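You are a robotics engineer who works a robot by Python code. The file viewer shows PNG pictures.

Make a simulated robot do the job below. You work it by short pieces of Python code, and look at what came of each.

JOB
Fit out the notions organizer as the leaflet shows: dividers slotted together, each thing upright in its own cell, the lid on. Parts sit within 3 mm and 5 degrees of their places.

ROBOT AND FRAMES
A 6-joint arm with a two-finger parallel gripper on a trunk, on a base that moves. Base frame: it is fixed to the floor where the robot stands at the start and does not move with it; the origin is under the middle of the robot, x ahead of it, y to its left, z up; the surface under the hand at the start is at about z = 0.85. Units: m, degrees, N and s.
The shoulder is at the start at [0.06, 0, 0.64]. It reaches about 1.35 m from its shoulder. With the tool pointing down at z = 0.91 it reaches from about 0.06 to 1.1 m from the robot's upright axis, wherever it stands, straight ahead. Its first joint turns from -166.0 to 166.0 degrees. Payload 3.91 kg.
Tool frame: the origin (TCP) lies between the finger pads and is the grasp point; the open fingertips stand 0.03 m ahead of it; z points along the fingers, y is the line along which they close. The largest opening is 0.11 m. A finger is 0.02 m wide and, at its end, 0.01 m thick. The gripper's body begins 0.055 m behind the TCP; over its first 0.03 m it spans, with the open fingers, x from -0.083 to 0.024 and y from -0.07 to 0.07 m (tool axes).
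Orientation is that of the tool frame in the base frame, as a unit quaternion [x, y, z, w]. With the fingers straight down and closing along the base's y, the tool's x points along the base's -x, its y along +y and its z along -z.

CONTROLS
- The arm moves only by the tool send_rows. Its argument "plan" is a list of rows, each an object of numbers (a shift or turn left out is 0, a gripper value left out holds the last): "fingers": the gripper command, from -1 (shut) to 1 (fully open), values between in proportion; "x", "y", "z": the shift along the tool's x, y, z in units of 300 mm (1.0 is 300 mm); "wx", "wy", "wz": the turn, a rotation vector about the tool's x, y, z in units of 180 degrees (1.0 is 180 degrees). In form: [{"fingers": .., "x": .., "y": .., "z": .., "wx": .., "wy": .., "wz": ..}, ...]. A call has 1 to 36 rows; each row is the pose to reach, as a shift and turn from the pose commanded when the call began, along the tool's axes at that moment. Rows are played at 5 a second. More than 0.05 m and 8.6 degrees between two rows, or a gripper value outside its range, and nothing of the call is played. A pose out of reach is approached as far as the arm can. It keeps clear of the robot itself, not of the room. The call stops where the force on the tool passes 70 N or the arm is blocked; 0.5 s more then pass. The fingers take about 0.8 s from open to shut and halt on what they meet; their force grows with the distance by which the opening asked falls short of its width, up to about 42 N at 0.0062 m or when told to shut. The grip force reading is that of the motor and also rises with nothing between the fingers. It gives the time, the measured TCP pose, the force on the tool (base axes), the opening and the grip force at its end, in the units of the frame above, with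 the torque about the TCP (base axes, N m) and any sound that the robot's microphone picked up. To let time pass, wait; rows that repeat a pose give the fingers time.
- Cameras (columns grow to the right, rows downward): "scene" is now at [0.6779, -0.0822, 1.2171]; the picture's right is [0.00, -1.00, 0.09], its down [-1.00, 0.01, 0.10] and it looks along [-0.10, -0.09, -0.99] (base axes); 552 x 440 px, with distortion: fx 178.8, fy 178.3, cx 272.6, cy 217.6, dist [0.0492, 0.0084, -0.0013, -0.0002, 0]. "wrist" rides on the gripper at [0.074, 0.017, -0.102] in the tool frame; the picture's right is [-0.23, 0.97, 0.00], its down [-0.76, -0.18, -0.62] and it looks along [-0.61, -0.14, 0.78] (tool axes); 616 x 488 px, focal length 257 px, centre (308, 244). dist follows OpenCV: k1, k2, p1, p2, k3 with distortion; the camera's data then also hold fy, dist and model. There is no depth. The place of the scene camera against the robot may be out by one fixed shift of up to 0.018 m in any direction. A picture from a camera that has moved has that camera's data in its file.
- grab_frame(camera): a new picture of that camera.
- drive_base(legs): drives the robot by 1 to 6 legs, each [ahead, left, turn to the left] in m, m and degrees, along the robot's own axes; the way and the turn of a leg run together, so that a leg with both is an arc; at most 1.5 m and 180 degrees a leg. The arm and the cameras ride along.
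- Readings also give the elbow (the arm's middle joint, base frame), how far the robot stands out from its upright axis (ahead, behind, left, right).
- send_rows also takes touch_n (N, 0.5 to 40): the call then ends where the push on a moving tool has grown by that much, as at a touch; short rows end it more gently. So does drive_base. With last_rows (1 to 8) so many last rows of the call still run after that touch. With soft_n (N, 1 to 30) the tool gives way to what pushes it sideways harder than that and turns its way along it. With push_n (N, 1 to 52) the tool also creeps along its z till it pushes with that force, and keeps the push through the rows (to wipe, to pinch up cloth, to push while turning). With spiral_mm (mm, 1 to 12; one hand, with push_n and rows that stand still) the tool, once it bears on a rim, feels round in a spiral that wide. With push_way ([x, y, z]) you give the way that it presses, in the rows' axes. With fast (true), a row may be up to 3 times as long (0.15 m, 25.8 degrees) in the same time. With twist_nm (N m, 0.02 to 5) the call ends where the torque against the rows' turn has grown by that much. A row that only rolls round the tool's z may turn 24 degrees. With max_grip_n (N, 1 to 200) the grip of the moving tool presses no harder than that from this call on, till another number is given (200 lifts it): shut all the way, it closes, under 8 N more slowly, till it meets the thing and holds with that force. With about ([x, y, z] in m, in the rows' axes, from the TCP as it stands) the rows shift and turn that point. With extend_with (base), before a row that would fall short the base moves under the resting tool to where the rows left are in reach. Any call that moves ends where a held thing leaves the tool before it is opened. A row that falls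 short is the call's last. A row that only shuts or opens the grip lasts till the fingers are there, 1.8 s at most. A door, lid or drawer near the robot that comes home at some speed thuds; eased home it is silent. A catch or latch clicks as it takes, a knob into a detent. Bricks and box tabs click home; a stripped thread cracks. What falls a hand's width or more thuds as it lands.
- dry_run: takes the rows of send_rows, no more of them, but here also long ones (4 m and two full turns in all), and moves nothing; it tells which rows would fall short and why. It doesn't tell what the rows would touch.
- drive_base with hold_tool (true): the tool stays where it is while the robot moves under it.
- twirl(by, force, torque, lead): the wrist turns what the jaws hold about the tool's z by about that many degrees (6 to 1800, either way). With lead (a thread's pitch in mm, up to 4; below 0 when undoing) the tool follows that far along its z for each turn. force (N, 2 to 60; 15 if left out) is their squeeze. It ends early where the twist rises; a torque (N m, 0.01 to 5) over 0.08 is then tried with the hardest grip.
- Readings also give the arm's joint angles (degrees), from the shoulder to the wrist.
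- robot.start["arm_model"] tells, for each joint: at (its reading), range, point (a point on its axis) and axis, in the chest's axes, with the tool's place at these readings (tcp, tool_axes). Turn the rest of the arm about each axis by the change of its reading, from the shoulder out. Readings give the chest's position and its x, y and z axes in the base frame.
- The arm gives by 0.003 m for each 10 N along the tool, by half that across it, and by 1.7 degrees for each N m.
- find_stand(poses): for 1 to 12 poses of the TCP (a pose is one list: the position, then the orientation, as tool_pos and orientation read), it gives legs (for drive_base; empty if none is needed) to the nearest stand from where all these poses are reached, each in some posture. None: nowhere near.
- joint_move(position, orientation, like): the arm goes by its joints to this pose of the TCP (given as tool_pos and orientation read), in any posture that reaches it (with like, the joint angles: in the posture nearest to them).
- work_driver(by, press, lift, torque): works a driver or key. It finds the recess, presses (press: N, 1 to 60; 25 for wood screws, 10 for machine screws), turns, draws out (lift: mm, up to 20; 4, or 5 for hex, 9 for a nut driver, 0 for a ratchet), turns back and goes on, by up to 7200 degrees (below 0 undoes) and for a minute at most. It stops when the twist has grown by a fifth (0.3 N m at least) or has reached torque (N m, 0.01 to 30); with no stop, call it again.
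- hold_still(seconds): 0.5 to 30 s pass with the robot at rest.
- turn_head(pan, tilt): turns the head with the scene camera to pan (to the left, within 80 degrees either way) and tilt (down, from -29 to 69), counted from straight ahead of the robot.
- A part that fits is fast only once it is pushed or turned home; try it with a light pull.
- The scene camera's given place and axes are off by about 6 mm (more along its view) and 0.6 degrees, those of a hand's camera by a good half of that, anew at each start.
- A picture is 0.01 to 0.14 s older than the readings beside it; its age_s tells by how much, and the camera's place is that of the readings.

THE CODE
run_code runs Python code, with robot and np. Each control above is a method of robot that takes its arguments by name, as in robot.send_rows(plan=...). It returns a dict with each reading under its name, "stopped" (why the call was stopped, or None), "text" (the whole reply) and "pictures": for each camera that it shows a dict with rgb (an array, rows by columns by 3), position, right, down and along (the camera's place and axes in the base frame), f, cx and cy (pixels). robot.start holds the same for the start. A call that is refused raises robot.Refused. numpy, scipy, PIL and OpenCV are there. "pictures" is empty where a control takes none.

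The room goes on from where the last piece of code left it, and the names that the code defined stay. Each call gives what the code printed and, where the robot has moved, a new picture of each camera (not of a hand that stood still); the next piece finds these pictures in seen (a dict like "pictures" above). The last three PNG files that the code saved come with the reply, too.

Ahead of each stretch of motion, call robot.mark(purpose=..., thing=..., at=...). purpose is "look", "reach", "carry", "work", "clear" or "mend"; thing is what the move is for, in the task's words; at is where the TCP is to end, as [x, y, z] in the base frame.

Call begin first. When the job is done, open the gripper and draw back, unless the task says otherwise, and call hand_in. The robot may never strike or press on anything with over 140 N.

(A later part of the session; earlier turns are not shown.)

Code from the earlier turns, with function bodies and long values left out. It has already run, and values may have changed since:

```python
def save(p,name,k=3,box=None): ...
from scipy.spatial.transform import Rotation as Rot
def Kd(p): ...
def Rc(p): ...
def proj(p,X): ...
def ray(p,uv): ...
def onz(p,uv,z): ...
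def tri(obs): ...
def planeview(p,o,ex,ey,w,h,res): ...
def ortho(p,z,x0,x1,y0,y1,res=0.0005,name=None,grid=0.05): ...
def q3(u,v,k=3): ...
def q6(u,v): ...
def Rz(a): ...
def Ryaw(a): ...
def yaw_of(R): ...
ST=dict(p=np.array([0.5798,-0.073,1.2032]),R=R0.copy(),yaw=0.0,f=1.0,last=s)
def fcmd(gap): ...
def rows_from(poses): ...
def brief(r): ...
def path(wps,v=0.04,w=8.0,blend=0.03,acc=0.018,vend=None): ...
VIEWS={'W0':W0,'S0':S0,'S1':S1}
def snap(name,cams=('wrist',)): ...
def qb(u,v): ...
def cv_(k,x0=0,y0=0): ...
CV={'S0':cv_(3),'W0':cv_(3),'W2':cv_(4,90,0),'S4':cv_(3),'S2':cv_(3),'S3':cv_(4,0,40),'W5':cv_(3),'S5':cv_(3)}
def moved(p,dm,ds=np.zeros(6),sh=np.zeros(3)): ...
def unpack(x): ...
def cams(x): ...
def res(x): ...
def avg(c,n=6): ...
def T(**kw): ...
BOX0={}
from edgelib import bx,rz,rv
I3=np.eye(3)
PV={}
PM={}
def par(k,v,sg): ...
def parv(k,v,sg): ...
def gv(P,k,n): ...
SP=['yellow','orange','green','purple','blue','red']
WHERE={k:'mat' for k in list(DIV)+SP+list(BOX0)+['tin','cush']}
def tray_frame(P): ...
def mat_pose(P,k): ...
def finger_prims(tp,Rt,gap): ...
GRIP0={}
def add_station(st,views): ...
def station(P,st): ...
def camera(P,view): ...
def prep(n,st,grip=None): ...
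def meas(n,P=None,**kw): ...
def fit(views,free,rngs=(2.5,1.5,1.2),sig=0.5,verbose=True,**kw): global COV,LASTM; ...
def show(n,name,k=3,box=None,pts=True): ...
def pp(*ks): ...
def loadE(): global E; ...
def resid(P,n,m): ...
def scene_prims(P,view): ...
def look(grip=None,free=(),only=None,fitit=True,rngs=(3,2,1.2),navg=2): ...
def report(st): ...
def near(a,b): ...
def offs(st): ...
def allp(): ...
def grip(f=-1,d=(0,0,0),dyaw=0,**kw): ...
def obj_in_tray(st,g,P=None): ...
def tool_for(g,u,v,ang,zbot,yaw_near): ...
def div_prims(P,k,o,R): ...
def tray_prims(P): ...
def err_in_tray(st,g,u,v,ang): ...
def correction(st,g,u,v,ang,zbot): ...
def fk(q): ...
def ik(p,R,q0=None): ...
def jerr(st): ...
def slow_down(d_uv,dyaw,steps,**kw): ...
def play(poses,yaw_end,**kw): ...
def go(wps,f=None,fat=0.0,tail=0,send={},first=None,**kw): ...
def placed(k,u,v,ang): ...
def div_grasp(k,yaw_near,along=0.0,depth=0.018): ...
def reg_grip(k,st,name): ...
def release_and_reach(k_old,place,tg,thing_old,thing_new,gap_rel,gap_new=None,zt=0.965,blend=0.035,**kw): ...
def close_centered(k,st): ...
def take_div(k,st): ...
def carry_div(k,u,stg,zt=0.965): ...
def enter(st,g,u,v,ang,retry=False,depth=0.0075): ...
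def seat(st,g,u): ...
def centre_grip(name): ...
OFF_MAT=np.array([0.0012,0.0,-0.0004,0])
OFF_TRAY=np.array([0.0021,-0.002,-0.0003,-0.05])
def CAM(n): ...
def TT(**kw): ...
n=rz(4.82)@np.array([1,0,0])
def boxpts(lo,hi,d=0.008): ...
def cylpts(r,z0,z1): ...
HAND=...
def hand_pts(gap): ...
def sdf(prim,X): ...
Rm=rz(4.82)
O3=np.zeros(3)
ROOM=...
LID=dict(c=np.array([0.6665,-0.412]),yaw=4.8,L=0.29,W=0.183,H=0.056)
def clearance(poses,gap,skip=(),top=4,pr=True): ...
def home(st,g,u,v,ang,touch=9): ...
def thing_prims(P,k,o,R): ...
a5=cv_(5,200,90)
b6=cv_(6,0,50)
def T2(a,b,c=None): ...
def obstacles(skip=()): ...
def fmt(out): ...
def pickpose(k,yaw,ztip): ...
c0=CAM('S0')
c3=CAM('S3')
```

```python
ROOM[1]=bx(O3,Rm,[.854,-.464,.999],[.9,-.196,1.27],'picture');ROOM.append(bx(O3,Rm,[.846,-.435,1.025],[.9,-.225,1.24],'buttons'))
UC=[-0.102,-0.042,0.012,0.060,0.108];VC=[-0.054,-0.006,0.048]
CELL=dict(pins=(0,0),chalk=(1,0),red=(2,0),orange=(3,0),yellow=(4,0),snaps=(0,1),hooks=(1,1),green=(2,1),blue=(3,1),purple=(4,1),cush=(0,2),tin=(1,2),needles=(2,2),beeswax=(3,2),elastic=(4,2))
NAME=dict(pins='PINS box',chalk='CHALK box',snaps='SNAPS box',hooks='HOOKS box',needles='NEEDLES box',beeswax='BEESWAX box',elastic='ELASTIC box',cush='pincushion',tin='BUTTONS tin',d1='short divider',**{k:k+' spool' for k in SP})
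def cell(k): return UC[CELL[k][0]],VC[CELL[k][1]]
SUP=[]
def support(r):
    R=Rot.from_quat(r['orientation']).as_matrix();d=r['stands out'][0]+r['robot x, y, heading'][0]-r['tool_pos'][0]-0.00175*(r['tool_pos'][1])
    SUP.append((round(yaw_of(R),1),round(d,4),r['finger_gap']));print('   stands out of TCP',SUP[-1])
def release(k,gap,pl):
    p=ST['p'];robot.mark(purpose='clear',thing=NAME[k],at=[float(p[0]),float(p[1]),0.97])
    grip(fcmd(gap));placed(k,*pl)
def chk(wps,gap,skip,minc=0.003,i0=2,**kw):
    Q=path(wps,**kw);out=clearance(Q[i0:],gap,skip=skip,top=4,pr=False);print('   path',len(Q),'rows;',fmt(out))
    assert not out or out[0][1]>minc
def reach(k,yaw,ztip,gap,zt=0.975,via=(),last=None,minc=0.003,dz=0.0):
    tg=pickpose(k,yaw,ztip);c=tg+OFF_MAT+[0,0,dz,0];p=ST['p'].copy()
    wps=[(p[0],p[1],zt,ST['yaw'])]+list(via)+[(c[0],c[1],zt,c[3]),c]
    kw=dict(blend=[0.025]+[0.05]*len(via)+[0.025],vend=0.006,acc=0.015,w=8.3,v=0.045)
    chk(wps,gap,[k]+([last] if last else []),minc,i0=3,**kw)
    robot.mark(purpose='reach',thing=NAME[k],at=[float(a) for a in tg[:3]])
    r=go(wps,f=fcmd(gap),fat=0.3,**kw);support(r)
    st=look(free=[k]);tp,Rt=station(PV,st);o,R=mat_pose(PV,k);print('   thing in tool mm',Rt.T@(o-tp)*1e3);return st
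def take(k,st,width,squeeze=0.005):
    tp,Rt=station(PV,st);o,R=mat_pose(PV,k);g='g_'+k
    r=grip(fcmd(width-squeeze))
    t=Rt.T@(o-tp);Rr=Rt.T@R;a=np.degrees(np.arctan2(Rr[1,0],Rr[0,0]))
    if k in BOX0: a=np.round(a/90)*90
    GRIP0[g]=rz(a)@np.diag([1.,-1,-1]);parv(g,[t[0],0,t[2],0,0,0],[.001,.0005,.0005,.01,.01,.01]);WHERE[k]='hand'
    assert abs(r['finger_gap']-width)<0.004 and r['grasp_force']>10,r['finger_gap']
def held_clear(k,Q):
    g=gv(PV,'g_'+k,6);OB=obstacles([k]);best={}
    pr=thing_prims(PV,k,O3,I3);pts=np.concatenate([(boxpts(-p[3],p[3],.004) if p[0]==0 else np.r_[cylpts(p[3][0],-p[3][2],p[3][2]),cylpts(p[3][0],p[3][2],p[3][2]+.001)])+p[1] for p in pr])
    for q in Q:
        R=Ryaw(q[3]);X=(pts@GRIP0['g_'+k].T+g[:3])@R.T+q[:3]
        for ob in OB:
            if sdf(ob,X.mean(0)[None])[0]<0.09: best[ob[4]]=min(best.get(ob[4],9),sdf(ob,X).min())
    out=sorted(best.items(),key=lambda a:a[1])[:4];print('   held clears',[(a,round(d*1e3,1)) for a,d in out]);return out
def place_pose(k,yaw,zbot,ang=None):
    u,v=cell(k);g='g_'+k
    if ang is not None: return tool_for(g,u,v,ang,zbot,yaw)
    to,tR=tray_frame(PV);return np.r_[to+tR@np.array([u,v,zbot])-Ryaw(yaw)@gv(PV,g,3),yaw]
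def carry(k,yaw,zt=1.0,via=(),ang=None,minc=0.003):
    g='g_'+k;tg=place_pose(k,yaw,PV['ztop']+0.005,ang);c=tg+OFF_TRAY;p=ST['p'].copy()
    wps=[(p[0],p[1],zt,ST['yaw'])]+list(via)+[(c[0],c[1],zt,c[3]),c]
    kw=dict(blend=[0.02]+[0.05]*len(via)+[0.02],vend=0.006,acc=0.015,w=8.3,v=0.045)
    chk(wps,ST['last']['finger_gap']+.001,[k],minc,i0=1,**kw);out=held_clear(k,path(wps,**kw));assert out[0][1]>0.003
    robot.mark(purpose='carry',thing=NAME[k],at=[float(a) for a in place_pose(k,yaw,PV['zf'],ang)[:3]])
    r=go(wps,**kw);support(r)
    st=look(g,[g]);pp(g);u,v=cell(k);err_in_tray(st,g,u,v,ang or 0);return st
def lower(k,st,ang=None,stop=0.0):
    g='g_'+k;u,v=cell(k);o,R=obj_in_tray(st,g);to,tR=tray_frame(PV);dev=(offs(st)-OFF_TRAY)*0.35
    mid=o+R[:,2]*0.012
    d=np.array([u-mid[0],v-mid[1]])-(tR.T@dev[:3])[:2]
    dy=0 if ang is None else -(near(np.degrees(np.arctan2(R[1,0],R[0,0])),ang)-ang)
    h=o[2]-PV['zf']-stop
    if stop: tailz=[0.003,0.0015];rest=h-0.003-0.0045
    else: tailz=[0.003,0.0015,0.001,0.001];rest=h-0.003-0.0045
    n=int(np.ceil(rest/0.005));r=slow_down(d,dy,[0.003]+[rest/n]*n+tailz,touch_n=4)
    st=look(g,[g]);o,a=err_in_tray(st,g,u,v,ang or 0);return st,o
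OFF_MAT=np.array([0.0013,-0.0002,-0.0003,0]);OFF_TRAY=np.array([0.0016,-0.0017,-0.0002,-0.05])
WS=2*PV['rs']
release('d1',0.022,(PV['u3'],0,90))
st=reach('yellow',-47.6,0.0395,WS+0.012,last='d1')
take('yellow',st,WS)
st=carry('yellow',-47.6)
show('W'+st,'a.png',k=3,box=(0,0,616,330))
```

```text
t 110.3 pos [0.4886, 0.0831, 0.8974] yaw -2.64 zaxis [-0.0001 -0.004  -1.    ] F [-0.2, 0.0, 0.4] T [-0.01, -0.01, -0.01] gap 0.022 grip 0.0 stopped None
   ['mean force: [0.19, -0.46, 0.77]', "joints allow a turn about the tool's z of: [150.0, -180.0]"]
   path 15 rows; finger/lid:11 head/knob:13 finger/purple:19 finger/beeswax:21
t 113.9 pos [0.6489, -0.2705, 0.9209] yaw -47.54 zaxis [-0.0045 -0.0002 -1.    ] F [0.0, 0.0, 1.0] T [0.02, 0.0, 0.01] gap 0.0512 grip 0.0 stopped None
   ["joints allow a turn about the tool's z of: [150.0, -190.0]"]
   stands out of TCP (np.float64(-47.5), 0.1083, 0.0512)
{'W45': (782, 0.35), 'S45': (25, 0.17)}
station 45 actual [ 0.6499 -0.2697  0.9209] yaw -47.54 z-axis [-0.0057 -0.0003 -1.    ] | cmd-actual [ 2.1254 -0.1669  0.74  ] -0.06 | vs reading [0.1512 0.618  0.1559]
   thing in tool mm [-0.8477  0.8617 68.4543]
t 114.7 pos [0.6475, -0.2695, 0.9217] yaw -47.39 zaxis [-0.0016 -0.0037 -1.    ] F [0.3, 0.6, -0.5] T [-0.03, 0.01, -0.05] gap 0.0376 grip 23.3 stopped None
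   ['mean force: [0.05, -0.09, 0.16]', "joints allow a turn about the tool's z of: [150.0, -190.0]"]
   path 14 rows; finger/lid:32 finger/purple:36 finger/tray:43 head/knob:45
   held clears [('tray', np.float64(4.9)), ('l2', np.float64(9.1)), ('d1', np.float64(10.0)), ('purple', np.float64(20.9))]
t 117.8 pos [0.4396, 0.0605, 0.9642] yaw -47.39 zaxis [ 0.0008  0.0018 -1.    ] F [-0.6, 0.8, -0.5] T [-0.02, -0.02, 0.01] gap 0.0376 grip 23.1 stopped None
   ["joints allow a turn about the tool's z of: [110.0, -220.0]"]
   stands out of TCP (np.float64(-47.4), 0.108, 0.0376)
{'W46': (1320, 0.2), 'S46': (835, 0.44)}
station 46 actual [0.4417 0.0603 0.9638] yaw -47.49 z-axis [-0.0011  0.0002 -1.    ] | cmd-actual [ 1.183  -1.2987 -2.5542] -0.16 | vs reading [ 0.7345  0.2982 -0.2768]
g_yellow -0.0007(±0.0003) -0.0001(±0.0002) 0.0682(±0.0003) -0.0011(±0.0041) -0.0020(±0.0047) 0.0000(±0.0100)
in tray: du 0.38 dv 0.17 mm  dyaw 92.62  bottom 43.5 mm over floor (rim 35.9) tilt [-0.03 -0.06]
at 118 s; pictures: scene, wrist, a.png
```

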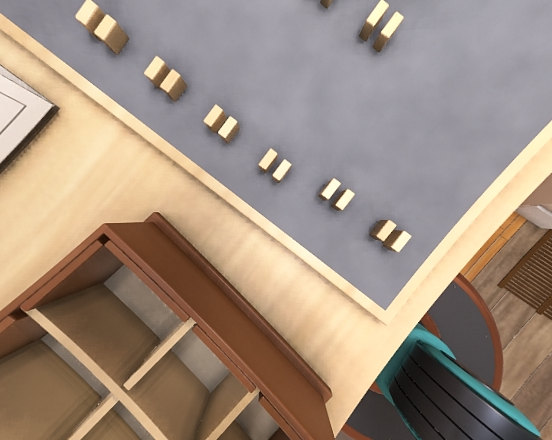

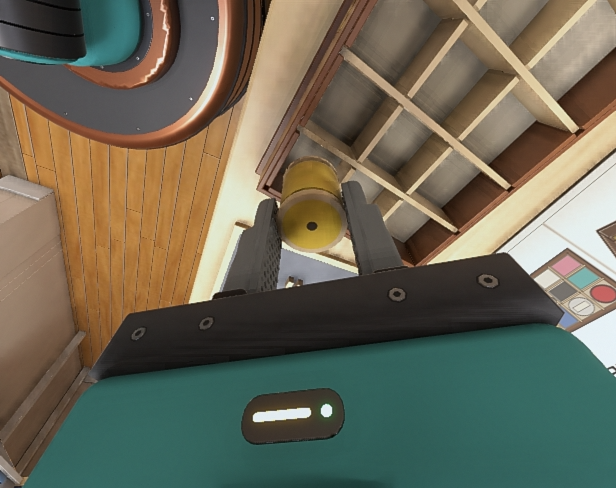

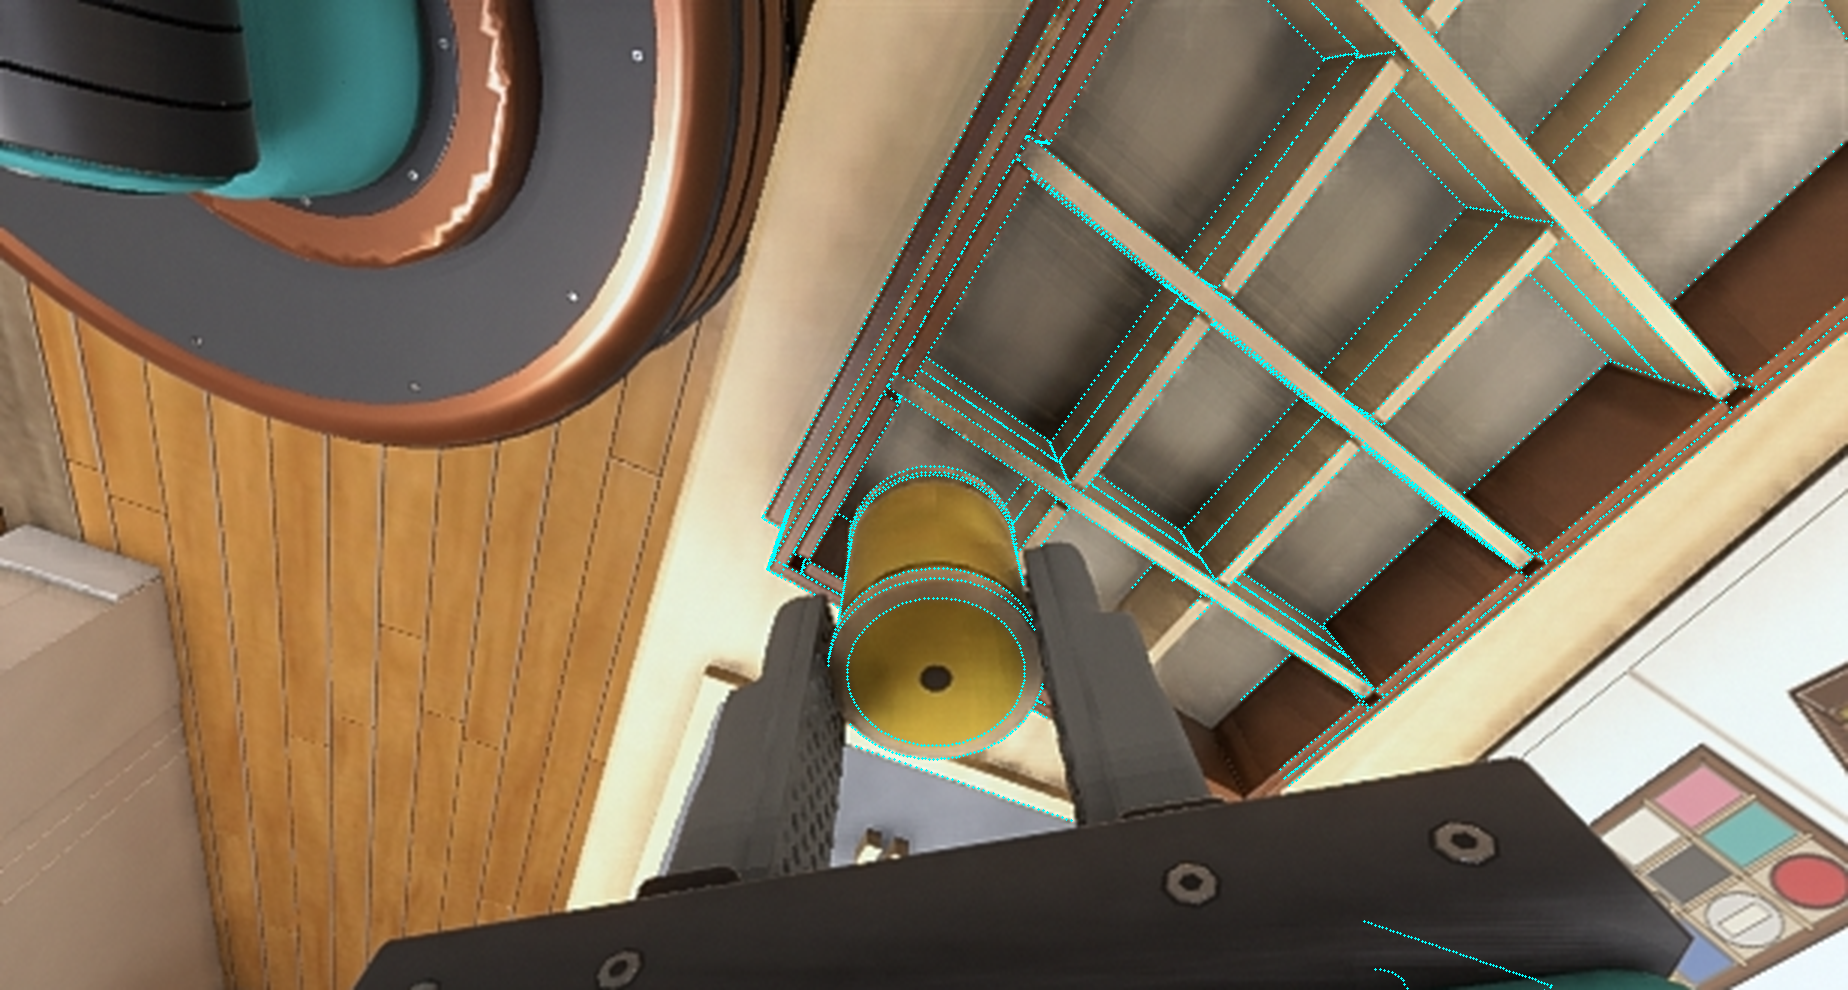

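```python
st,o=lower('yellow',st)
assert abs(o[2]-PV['zf'])<0.0015
release('yellow',WS+0.008,(*cell('yellow'),0))
st=reach('purple',-68,0.0395,WS+0.011,last='yellow')
take('purple',st,WS)
st=carry('purple',-47.6)
```

```text
t 120.5 pos [0.44, 0.0591, 0.9241] yaw -47.39 zaxis [ 0.  0. -1.] F [0.0, -0.1, -0.3] T [0.03, 0.0, 0.02] gap 0.0376 grip 23.5 stopped stopped in row 11: the force on the tool changed by as much as was asked; the commanded pose now lies on the row's line, as far along as the tool got
   ["joints allow a turn about the tool's z of: [110.0, -220.0]", "stopped in row 11: the force on the tool changed by as much as was asked; the commanded pose now lies on the row's line, as far along as the tool got"]
{'W47': (1354, 0.23), 'S47': (436, 0.72)}
station 47 actual [0.4419 0.0594 0.924 ] yaw -47.45 z-axis [-0.0013 -0.0006 -1.    ] | cmd-actual [ 0.936  -0.1084  0.0561] -0.20 | vs reading [ 1.2889 -0.0184 -0.0664]
in tray: du 1.32 dv 0.36 mm  dyaw 92.66  bottom 3.8 mm over floor (rim 35.9) tilt [-0.05  0.01]
Traceback (most recent call last):
  File "code58", line 3, in <module>
    assert abs(o[2]-PV['zf'])<0.0015
           ^^^^^^^^^^^^^^^^^^^^^^^^^
AssertionError
at 120 s; pictures: scene, wrist
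```

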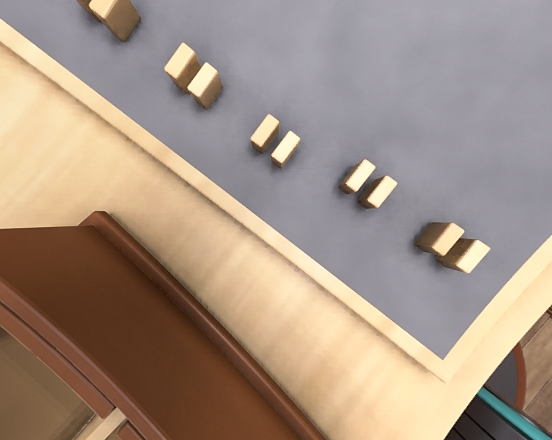

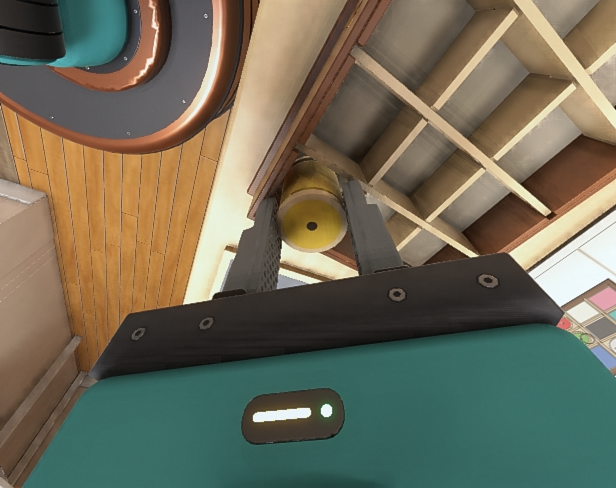

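```python
def in_tool(n,uv,y):
    c=CAM(n);tp,Rt=station(PV,VIEWS[n]['st']);o=Rt.T@(c['position']-tp);d=Rt.T@ray(c,uv)[0];return o+d*(y-o[1])/d[1]
print(in_tool('W0',q3(1222,509),0.055),in_tool('W0',q3(1222,590),0.055),in_tool('W0',q3(648,628),-0.055),in_tool('W0',q3(690,700),-0.055))
print(in_tool('W2',qb(1122,712),0.0351),in_tool('W2',qb(634,815),-0.0351),in_tool('W2',qb(678,900),-0.0351))
print(in_tool('W46',q3(825,595),-0.0188))
clearance([np.r_[station(PV,st)[0],-47.45]],0.0376,skip=['yellow'],top=6)
save(VIEWS['W'+st],'a.png',k=9,box=(230,120,410,290));save(VIEWS['W0'],'b.png',k=8,box=(170,150,500,310))
```

```text
[0.0113 0.055  0.0319] [-0.0049  0.055   0.0314] [ 0.012 -0.055  0.032] [-0.0073 -0.055   0.0338]
[0.012  0.0351 0.0299] [ 0.0111 -0.0351  0.0322] [-0.0065 -0.0351  0.0355]
[ 0.0113 -0.0188  0.0314]
  clearance mm: [('finger', 'tray', np.float64(6.1)), ('finger', 'd1', np.float64(10.3)), ('finger', 'l2', np.float64(10.3)), ('finger', 'l1', np.float64(43.7)), ('finger', 'd2', np.float64(44.2)), ('head', 'tray', np.float64(52.1))]
at 120 s; pictures: a.png
```

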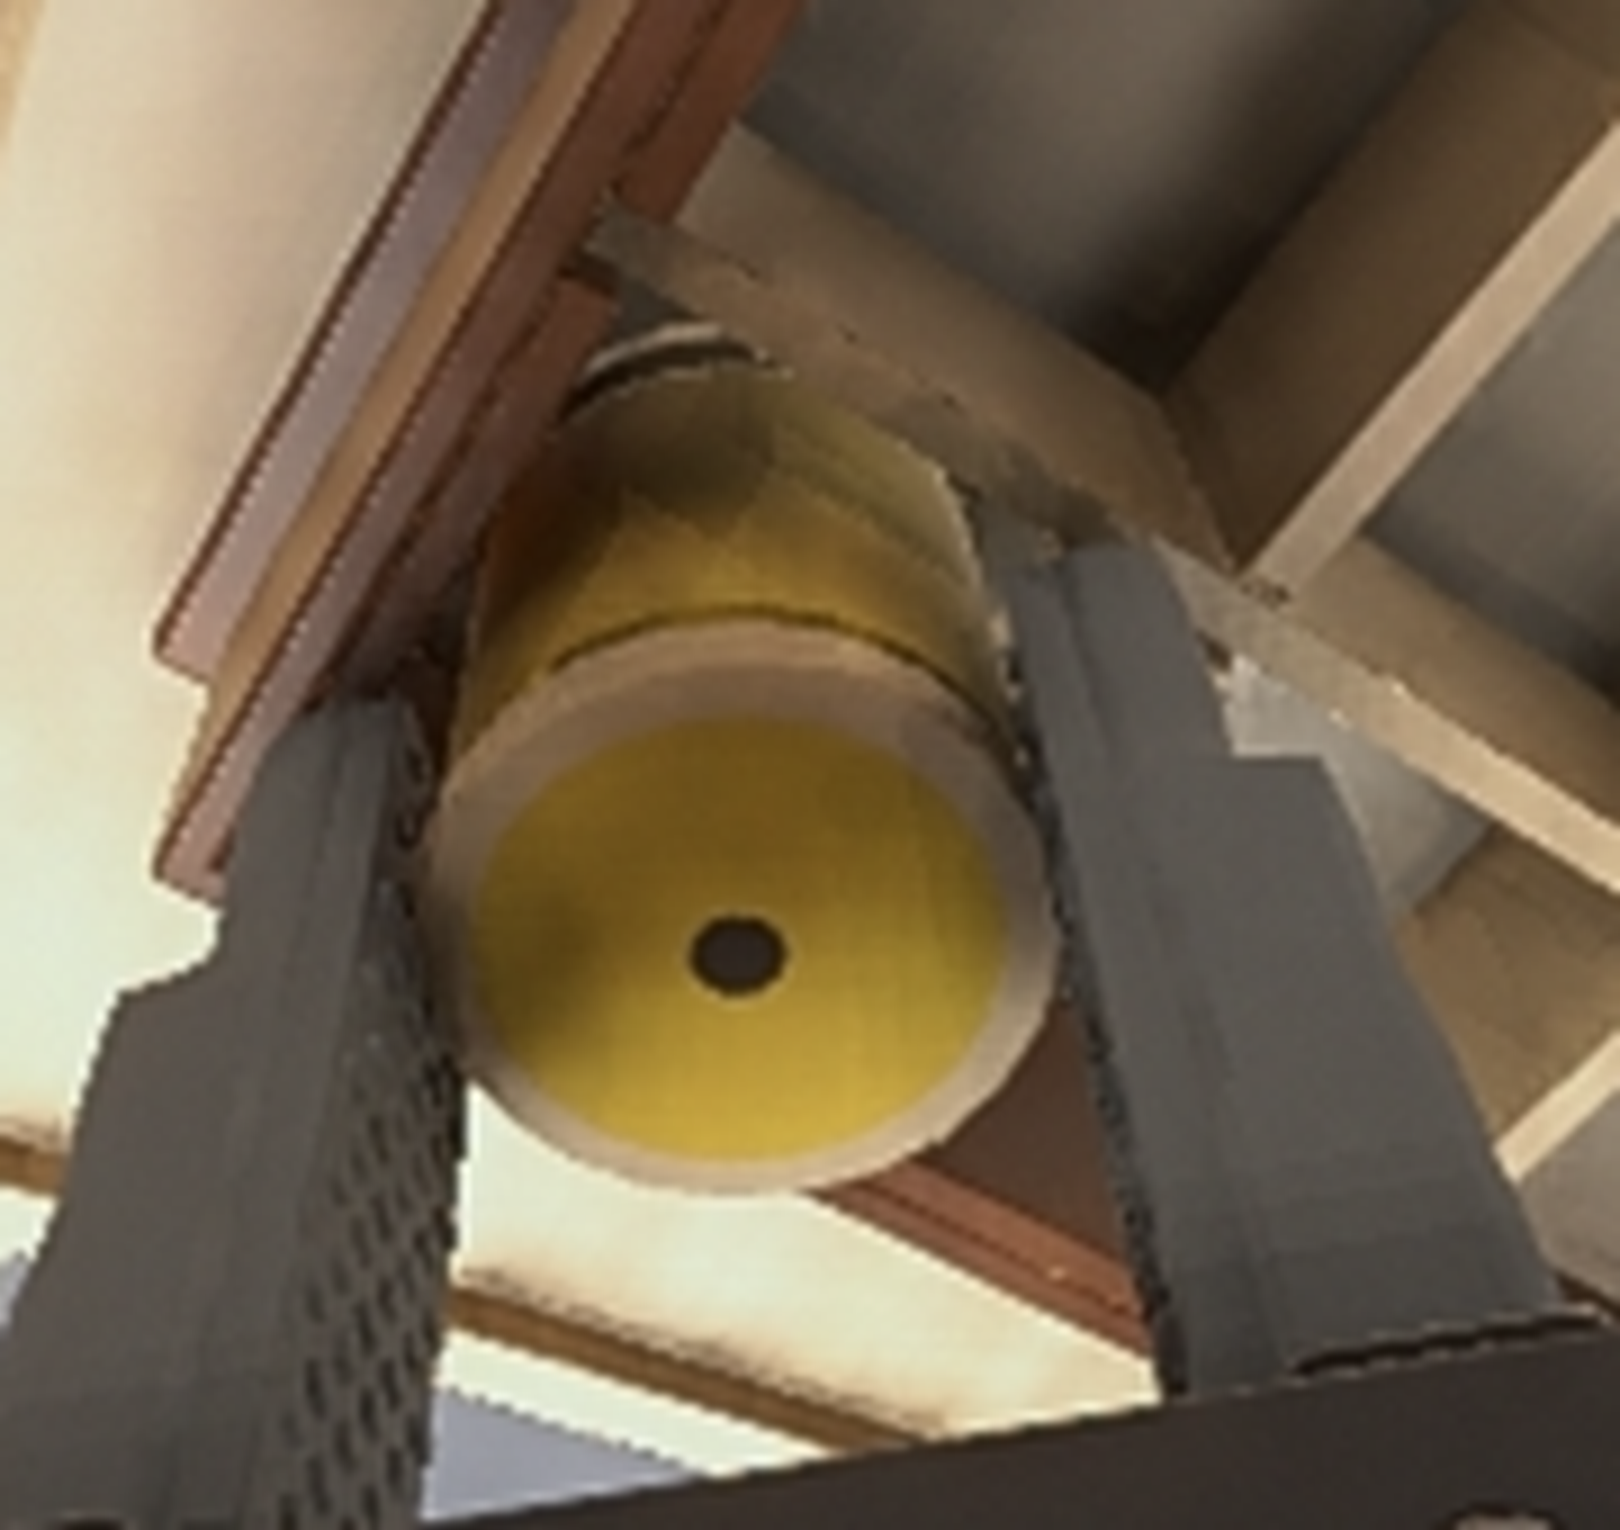

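```python
r=slow_down((-0.0011,-0.0002),0,[0.0008]+[0.001]*5,touch_n=4)
st=look('g_yellow',['g_yellow']);o,a=err_in_tray(st,'g_yellow',*cell('yellow'),0)
```

```text
t 121.9 pos [0.44, 0.0625, 0.9249] yaw -47.39 zaxis [ 0.0008  0.0018 -1.    ] F [0.5, 0.8, -0.6] T [-0.01, 0.01, 0.02] gap 0.0376 grip 22.8 stopped stopped in row 5: the force on the tool changed by as much as was asked; the commanded pose now lies on the row's line, as far along as the tool got
   ["joints allow a turn about the tool's z of: [110.0, -230.0]", "stopped in row 5: the force on the tool changed by as much as was asked; the commanded pose now lies on the row's line, as far along as the tool got"]
{'W48': (1254, 0.23), 'S48': (459, 0.69)}
station 48 actual [0.4414 0.0614 0.924 ] yaw -47.40 z-axis [-0.0001 -0.0002 -1.    ] | cmd-actual [ 1.2766 -1.0566  0.9124] -0.25 | vs reading [ 0.9379 -0.8148 -0.044 ]
in tray: du -0.71 dv -0.12 mm  dyaw 92.72  bottom 3.7 mm over floor (rim 35.9) tilt [-0.05 -0.08]
at 122 s; pictures: scene, wrist
```

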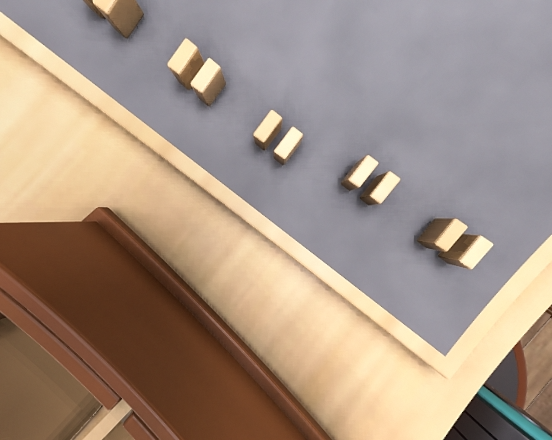

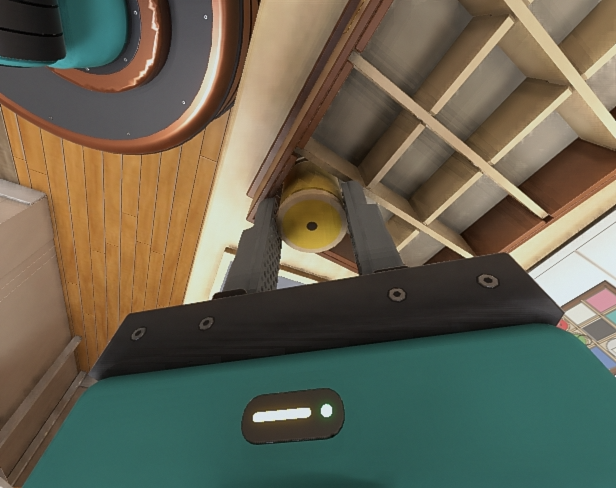

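```python
TIP=0.036
def pickpose(k,yaw,ztip): return np.r_[PV[k+'.0'],PV[k+'.1'],PV['zm']+ztip+TIP,yaw]
def hand_pts(gap):
    H=dict(HAND);F=[]
    for g in(-1,1):
        a=boxpts(np.array([-.011,gap/2,.008]),np.array([.011,gap/2+.0105,TIP]),.003);b=boxpts(np.array([-.013,gap/2,-.06]),np.array([.013,gap/2+.018,.012]),.006)
        F.append(np.r_[a,b]*[1,g,1])
    H['finger']=np.concatenate(F);return H
release('yellow',WS+0.006,(*cell('yellow'),0))
st=look(free=['in_yellow']);pp('in_yellow');print(cell('yellow'))
st=reach('purple',-68,0.0385,WS+0.011,last='yellow',zt=0.98)
take('purple',st,WS)
st=carry('purple',-47.6,zt=1.005)
```

```text
t 122.8 pos [0.4402, 0.0628, 0.9249] yaw -47.39 zaxis [-0.0018  0.0008 -1.    ] F [-0.9, -0.1, -0.9] T [0.01, 0.01, -0.01] gap 0.0441 grip 0.2 stopped None
   ['mean force: [0.21, -0.06, 0.17]', "joints allow a turn about the tool's z of: [110.0, -230.0]"]
{'W49': (1204, 0.25), 'S49': (466, 0.58)}
station 49 actual [0.4416 0.0619 0.924 ] yaw -47.42 z-axis [-0.0014 -0.0004 -1.    ] | cmd-actual [ 1.064  -1.5725  0.9471] -0.23 | vs reading [ 0.9504 -0.5182 -0.1309]
in_yellow 0.1072(±0.0001) -0.0542(±0.0001) -0.0001(±1.0000) 0.0001(±0.0002)
(0.108, -0.054)
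   path 15 rows; finger/lid:6 finger/beeswax:8 head/knob:17 head/lid:30
t 126.4 pos [0.7095, -0.2833, 0.925] yaw -67.83 zaxis [ 0.0006  0.0044 -1.    ] F [0.4, 0.0, 0.4] T [-0.01, 0.02, -0.03] gap 0.0495 grip 0.0 stopped None
   ["joints allow a turn about the tool's z of: [120.0, -210.0]"]
   stands out of TCP (np.float64(-67.8), 0.0767, 0.0495)
{'W50': (795, 0.3), 'S50': (64, 0.23)}
station 50 actual [ 0.7104 -0.2825  0.9253] yaw -67.97 z-axis [ 0.0002  0.0031 -1.    ] | cmd-actual [2.0307 1.1169 1.3431] -0.03 | vs reading [0.3316 0.6994 0.0228]
   thing in tool mm [ 0.525   1.0775 72.8602]
t 127.5 pos [0.7093, -0.283, 0.9246] yaw -67.83 zaxis [-0.0005  0.0028 -1.    ] F [-0.6, -0.6, 1.6] T [-0.08, 0.04, 0.05] gap 0.0373 grip 24.3 stopped None
   ['mean force: [0.47, -0.08, 0.52]', "joints allow a turn about the tool's z of: [120.0, -210.0]"]
   path 15 rows; finger/lid:24 finger/yellow:25 finger/beeswax:32 finger/tray:42
   held clears [('tray', np.float64(5.0)), ('l1', np.float64(9.0)), ('d1', np.float64(10.0)), ('l2', np.float64(10.1))]
t 131.7 pos [0.4897, 0.0576, 0.9642] yaw -48.01 zaxis [-0.0063  0.0006 -1.    ] F [-0.6, 0.5, -0.5] T [0.01, -0.01, 0.01] gap 0.0373 grip 24.5 stopped None
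   ["joints allow a turn about the tool's z of: [110.0, -220.0]"]
   stands out of TCP (np.float64(-48.0), 0.1069, 0.0373)
{'W51': (1355, 0.2), 'S51': (622, 0.37)}
station 51 actual [0.4905 0.0567 0.9637] yaw -48.00 z-axis [-0.007  -0.0016 -1.    ] | cmd-actual [ 1.214  -0.815   1.9252] 0.35 | vs reading [ 0.7999 -0.2246 -0.3394]
g_purple 0.0007(±0.0004) -0.0001(±0.0002) 0.0723(±0.0002) -0.0014(±0.0036) -0.0040(±0.0050) -0.0000(±0.0100)
in tray: du 0.99 dv -0.29 mm  dyaw 112.55  bottom 39.3 mm over floor (rim 35.9) tilt [-0.22  0.18]
at 132 s; pictures: scene, wrist
```

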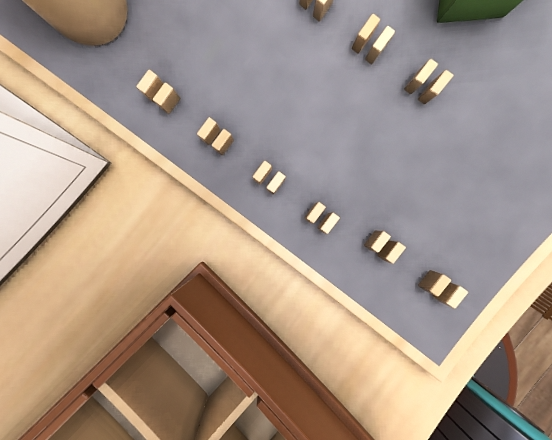

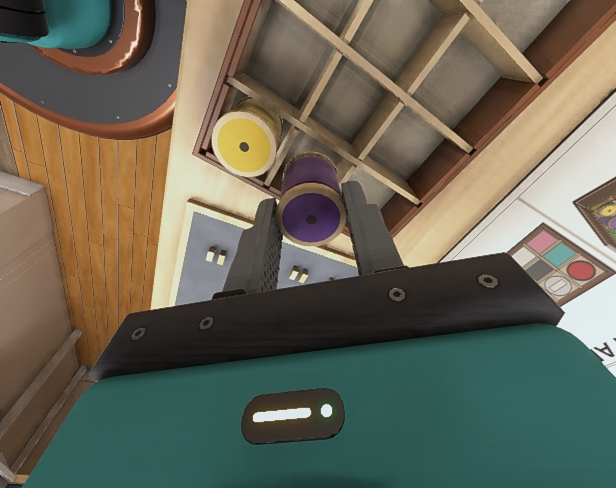

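```python
HAND['head']=boxpts(np.array([-.128,-.034,-.18]),np.array([-.04,.034,-.025]),.008)
st,o=lower('purple',st)
assert abs(o[2]-PV['zf'])<0.002
release('purple',WS+0.007,(*cell('purple'),0))
st=reach('red',-112,0.0395,WS+0.012,last='purple',zt=0.995)
show('W'+st,'a.png',k=3,box=(0,0,616,330));pp('red','hooks','needles')
```

```text
t 134.8 pos [0.4911, 0.0582, 0.9249] yaw -48.01 zaxis [-0.0063  0.0006 -1.    ] F [0.6, 0.3, 1.1] T [0.0, 0.0, 0.02] gap 0.0373 grip 24.8 stopped stopped in row 12: the force on the tool changed by as much as was asked; the commanded pose now lies on the row's line, as far along as the tool got
   ["joints allow a turn about the tool's z of: [110.0, -220.0]", "stopped in row 12: the force on the tool changed by as much as was asked; the commanded pose now lies on the row's line, as far along as the tool got"]
{'W52': (1576, 0.21), 'S52': (339, 0.68)}
station 52 actual [0.4923 0.0581 0.9244] yaw -47.98 z-axis [-0.0064 -0.001  -1.    ] | cmd-actual [-0.1644 -1.5914  0.4532] 0.33 | vs reading [ 1.177  -0.3132 -0.4912]
in tray: du -0.78 dv 1.44 mm  dyaw 112.56  bottom 0.1 mm over floor (rim 35.9) tilt [0.01 0.17]
t 135.4 pos [0.4933, 0.0568, 0.9248] yaw -47.54 zaxis [-0.0071 -0.0012 -1.    ] F [0.8, 0.1, -0.6] T [0.01, 0.0, 0.0] gap 0.0453 grip 0.1 stopped None
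   ['mean force: [0.16, 0.02, 0.22]', "joints allow a turn about the tool's z of: [110.0, -220.0]"]
   path 20 rows; finger/lid:6 finger/hooks:8 finger/knob:25 finger/needles:26
t 140.3 pos [0.6325, -0.5348, 0.9268] yaw -112.17 zaxis [-0.0011  0.0017 -1.    ] F [-0.5, -1.0, -0.2] T [0.02, 0.02, 0.02] gap 0.0506 grip 0.0 stopped None
   ["joints allow a turn about the tool's z of: [100.0, -240.0]"]
   stands out of TCP (np.float64(-112.2), 0.0661, 0.0506)
{'W53': (516, 0.36), 'S53': (25, 1.45)}
station 53 actual [ 0.633  -0.5353  0.9272] yaw -112.20 z-axis [-0.0026  0.0013 -1.    ] | cmd-actual [0.8954 0.6477 0.4731] 0.20 | vs reading [ 0.5219 -0.3729 -0.166 ]
   thing in tool mm [ 1.6838  0.2819 74.7269]
red 0.6337(±0.0001) -0.5338(±0.0001)
hooks 0.7035(±0.0000) -0.5314(±0.0000) -43.2054(±0.0000)
needles 0.5442(±0.0000) -0.5458(±0.0000) -151.5490(±0.0000)
at 140 s; pictures: scene, wrist, a.png
```

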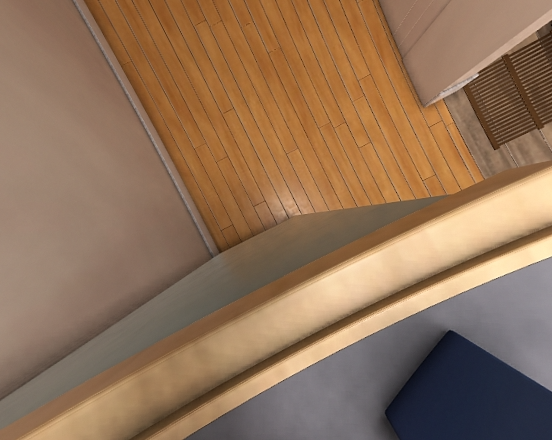

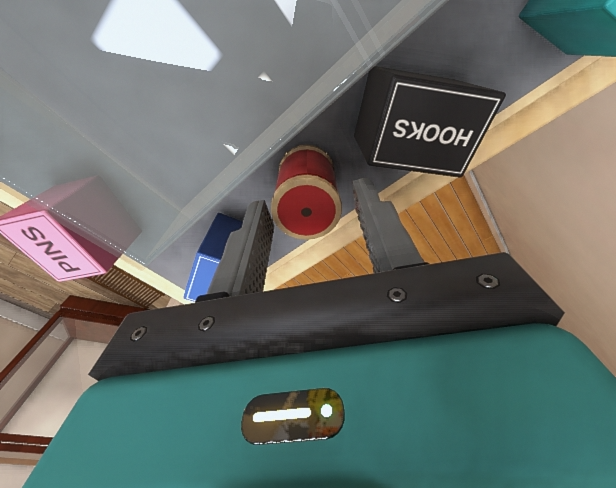

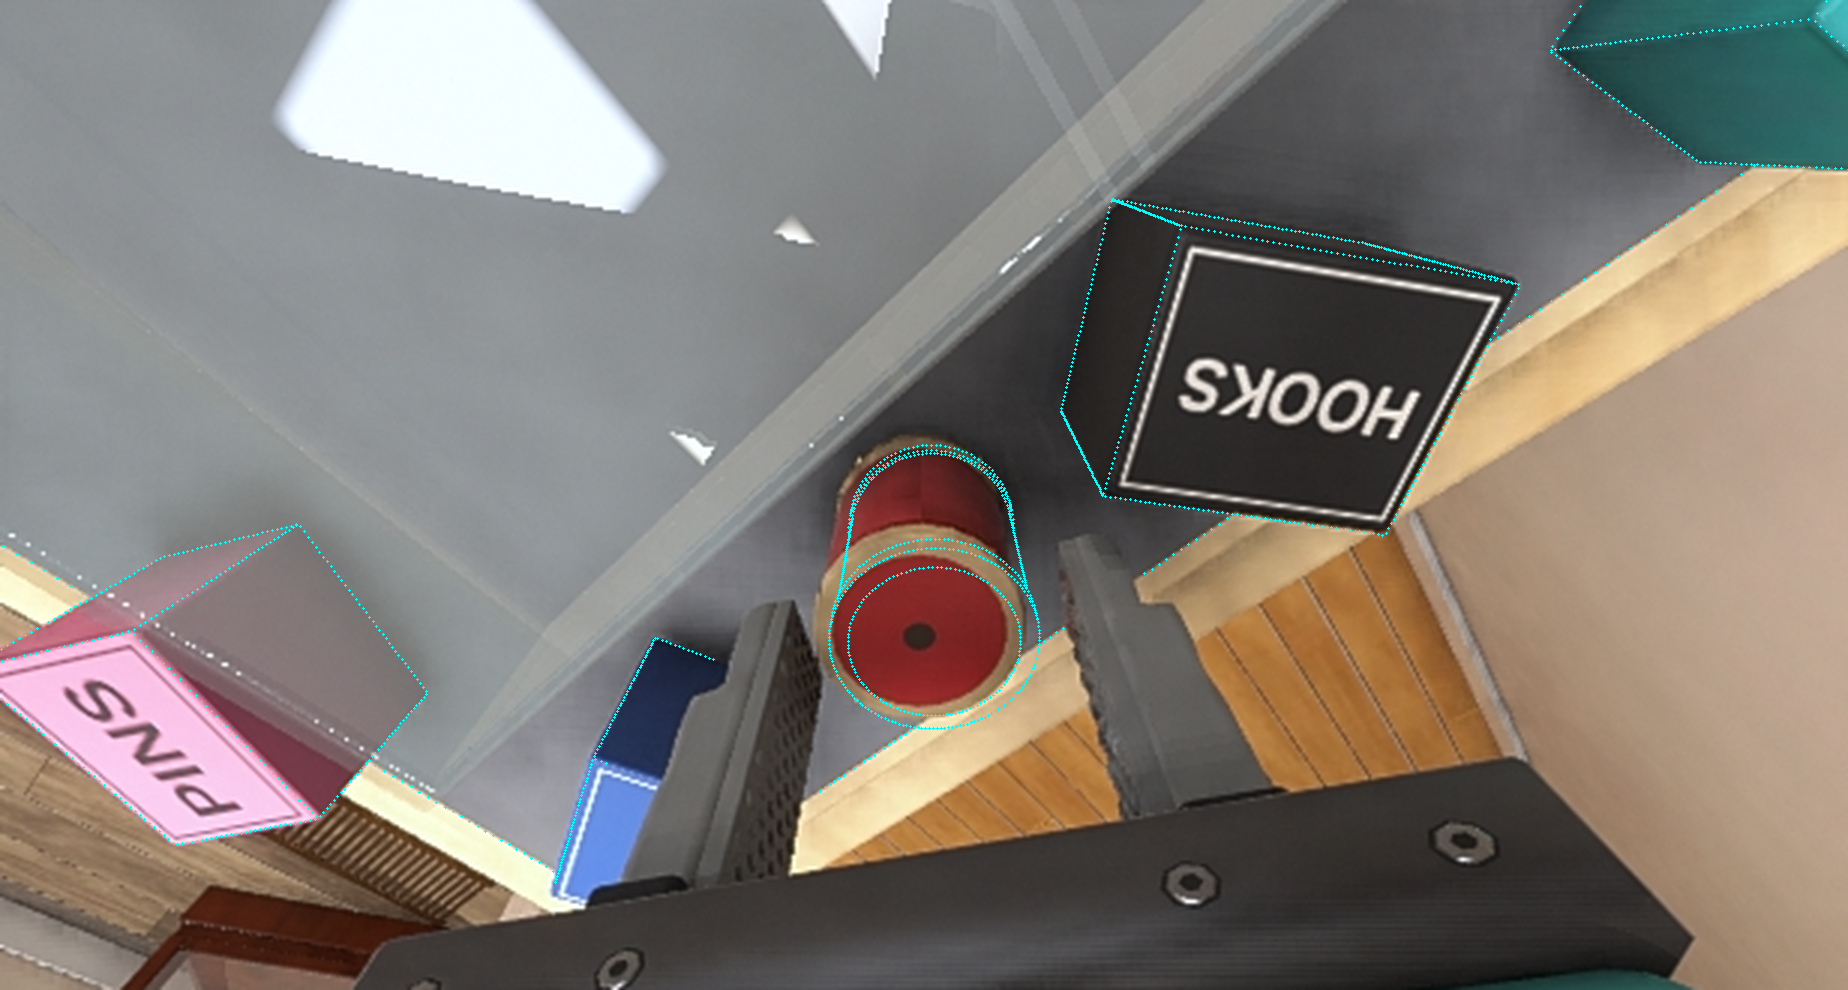

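```python
X_=onz(CAM('W'+st),q3(919,636),PV['zm']+PV['hs']);print(X_)
PV['red.0'],PV['red.1']=PM['red.0'],PM['red.1']=X_[:2]
fit(['W'+st,'S'+st,'W0','S0','S3'],['st'+st,'red','hooks','needles','pins','snaps'],rngs=(2,1.5,1.2));pp('red','hooks','needles','pins','snaps');report(st)
def take(k,st,width,squeeze=0.005):
    tp,Rt=station(PV,st);o,R=mat_pose(PV,k);g='g_'+k;t=Rt.T@(o-tp);print('   thing in tool mm',t*1e3)
    f=fcmd(width-squeeze)
    if abs(t[1])>0.0014 or abs(t[0])>0.003:
        d=np.array([0.5*t[0],0.9*t[1],0]);q=ST['p']+ST['R']@d
        r=play([(q,ST['R'],fcmd(width+0.005)),(q,ST['R'],f),(q,ST['R'],f),(q,ST['R'],f)],ST['yaw']);t=t-d;sx=.002
    else: r=grip(f);sx=.001
    Rr=Rt.T@R;a=np.degrees(np.arctan2(Rr[1,0],Rr[0,0]))
    if k in BOX0: a=np.round(a/90)*90
    GRIP0[g]=rz(a)@np.diag([1.,-1,-1]);parv(g,[t[0],0,t[2],0,0,0],[sx,.0005,.0007,.01,.01,.01]);WHERE[k]='hand'
    assert abs(r['finger_gap']-width)<0.004 and r['grasp_force']>10,r['finger_gap']
take('red',st,WS)
st=carry('red',-137.6,zt=1.03)
show('W'+st,'a.png',k=3,box=(0,0,616,330))
```

```text
[ 0.6327 -0.5305  0.9059]
{'W53': (639, 0.2), 'S53': (41, 0.15), 'W0': (1465, 0.16), 'S0': (1303, 0.22), 'S3': (523, 0.16)}
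red 0.6327(±0.0001) -0.5303(±0.0001)
hooks 0.7034(±0.0001) -0.5310(±0.0001) -42.9122(±0.1165)
needles 0.5440(±0.0001) -0.5452(±0.0001) -151.8349(±0.1590)
pins 0.4843(±0.0001) -0.4627(±0.0001) -112.4170(±0.2022)
snaps 0.7999(±0.0001) -0.5282(±0.0001) -149.4917(±0.1615)
station 53 actual [ 0.6328 -0.5356  0.9267] yaw -112.19 z-axis [-0.0032  0.0014 -1.    ] | cmd-actual [1.1459 0.8985 0.9168] 0.19 | vs reading [ 0.2714 -0.6236 -0.6097]
   thing in tool mm [ 4.9092 -1.7797 74.2901]
t 141.4 pos [0.6305, -0.5318, 0.9288] yaw -112.18 zaxis [-0.0056  0.0011 -1.    ] F [-1.0, 1.4, 0.6] T [0.0, -0.01, -0.01] gap 0.0371 grip 24.4 stopped None
   ['mean force: [-0.31, -0.25, -0.12]', "joints allow a turn about the tool's z of: [100.0, -240.0]"]
   path 23 rows; finger/lid:25 finger/hooks:34 finger/tray:43 finger/needles:46
   held clears [('tray', np.float64(6.6)), ('d2', np.float64(8.8)), ('l2', np.float64(9.1)), ('d3', np.float64(9.8))]
t 147.2 pos [0.4436, 0.1522, 0.966] yaw -137.55 zaxis [-0.0045  0.0004 -1.    ] F [-0.1, -0.1, -0.8] T [0.01, 0.02, -0.02] gap 0.0371 grip 24.4 stopped None
   ["joints allow a turn about the tool's z of: [10.0, -330.0]"]
   stands out of TCP (np.float64(-137.5), 0.0908, 0.0371)
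{'W54': (1752, 0.24), 'S54': (599, 0.33)}
station 54 actual [0.4451 0.1522 0.9659] yaw -137.60 z-axis [-0.0066  0.0017 -1.    ] | cmd-actual [0.8359 0.4605 1.1999] -0.05 | vs reading [ 1.0509 -0.1198  0.0678]
g_red 0.0039(±0.0003) -0.0002(±0.0002) 0.0743(±0.0002) 0.0017(±0.0034) 0.0036(±0.0050) -0.0000(±0.0100)
in tray: du 0.80 dv 1.26 mm  dyaw 67.16  bottom 39.4 mm over floor (rim 35.9) tilt [0.3 0.3]
at 147 s; pictures: scene, wrist, a.png
```

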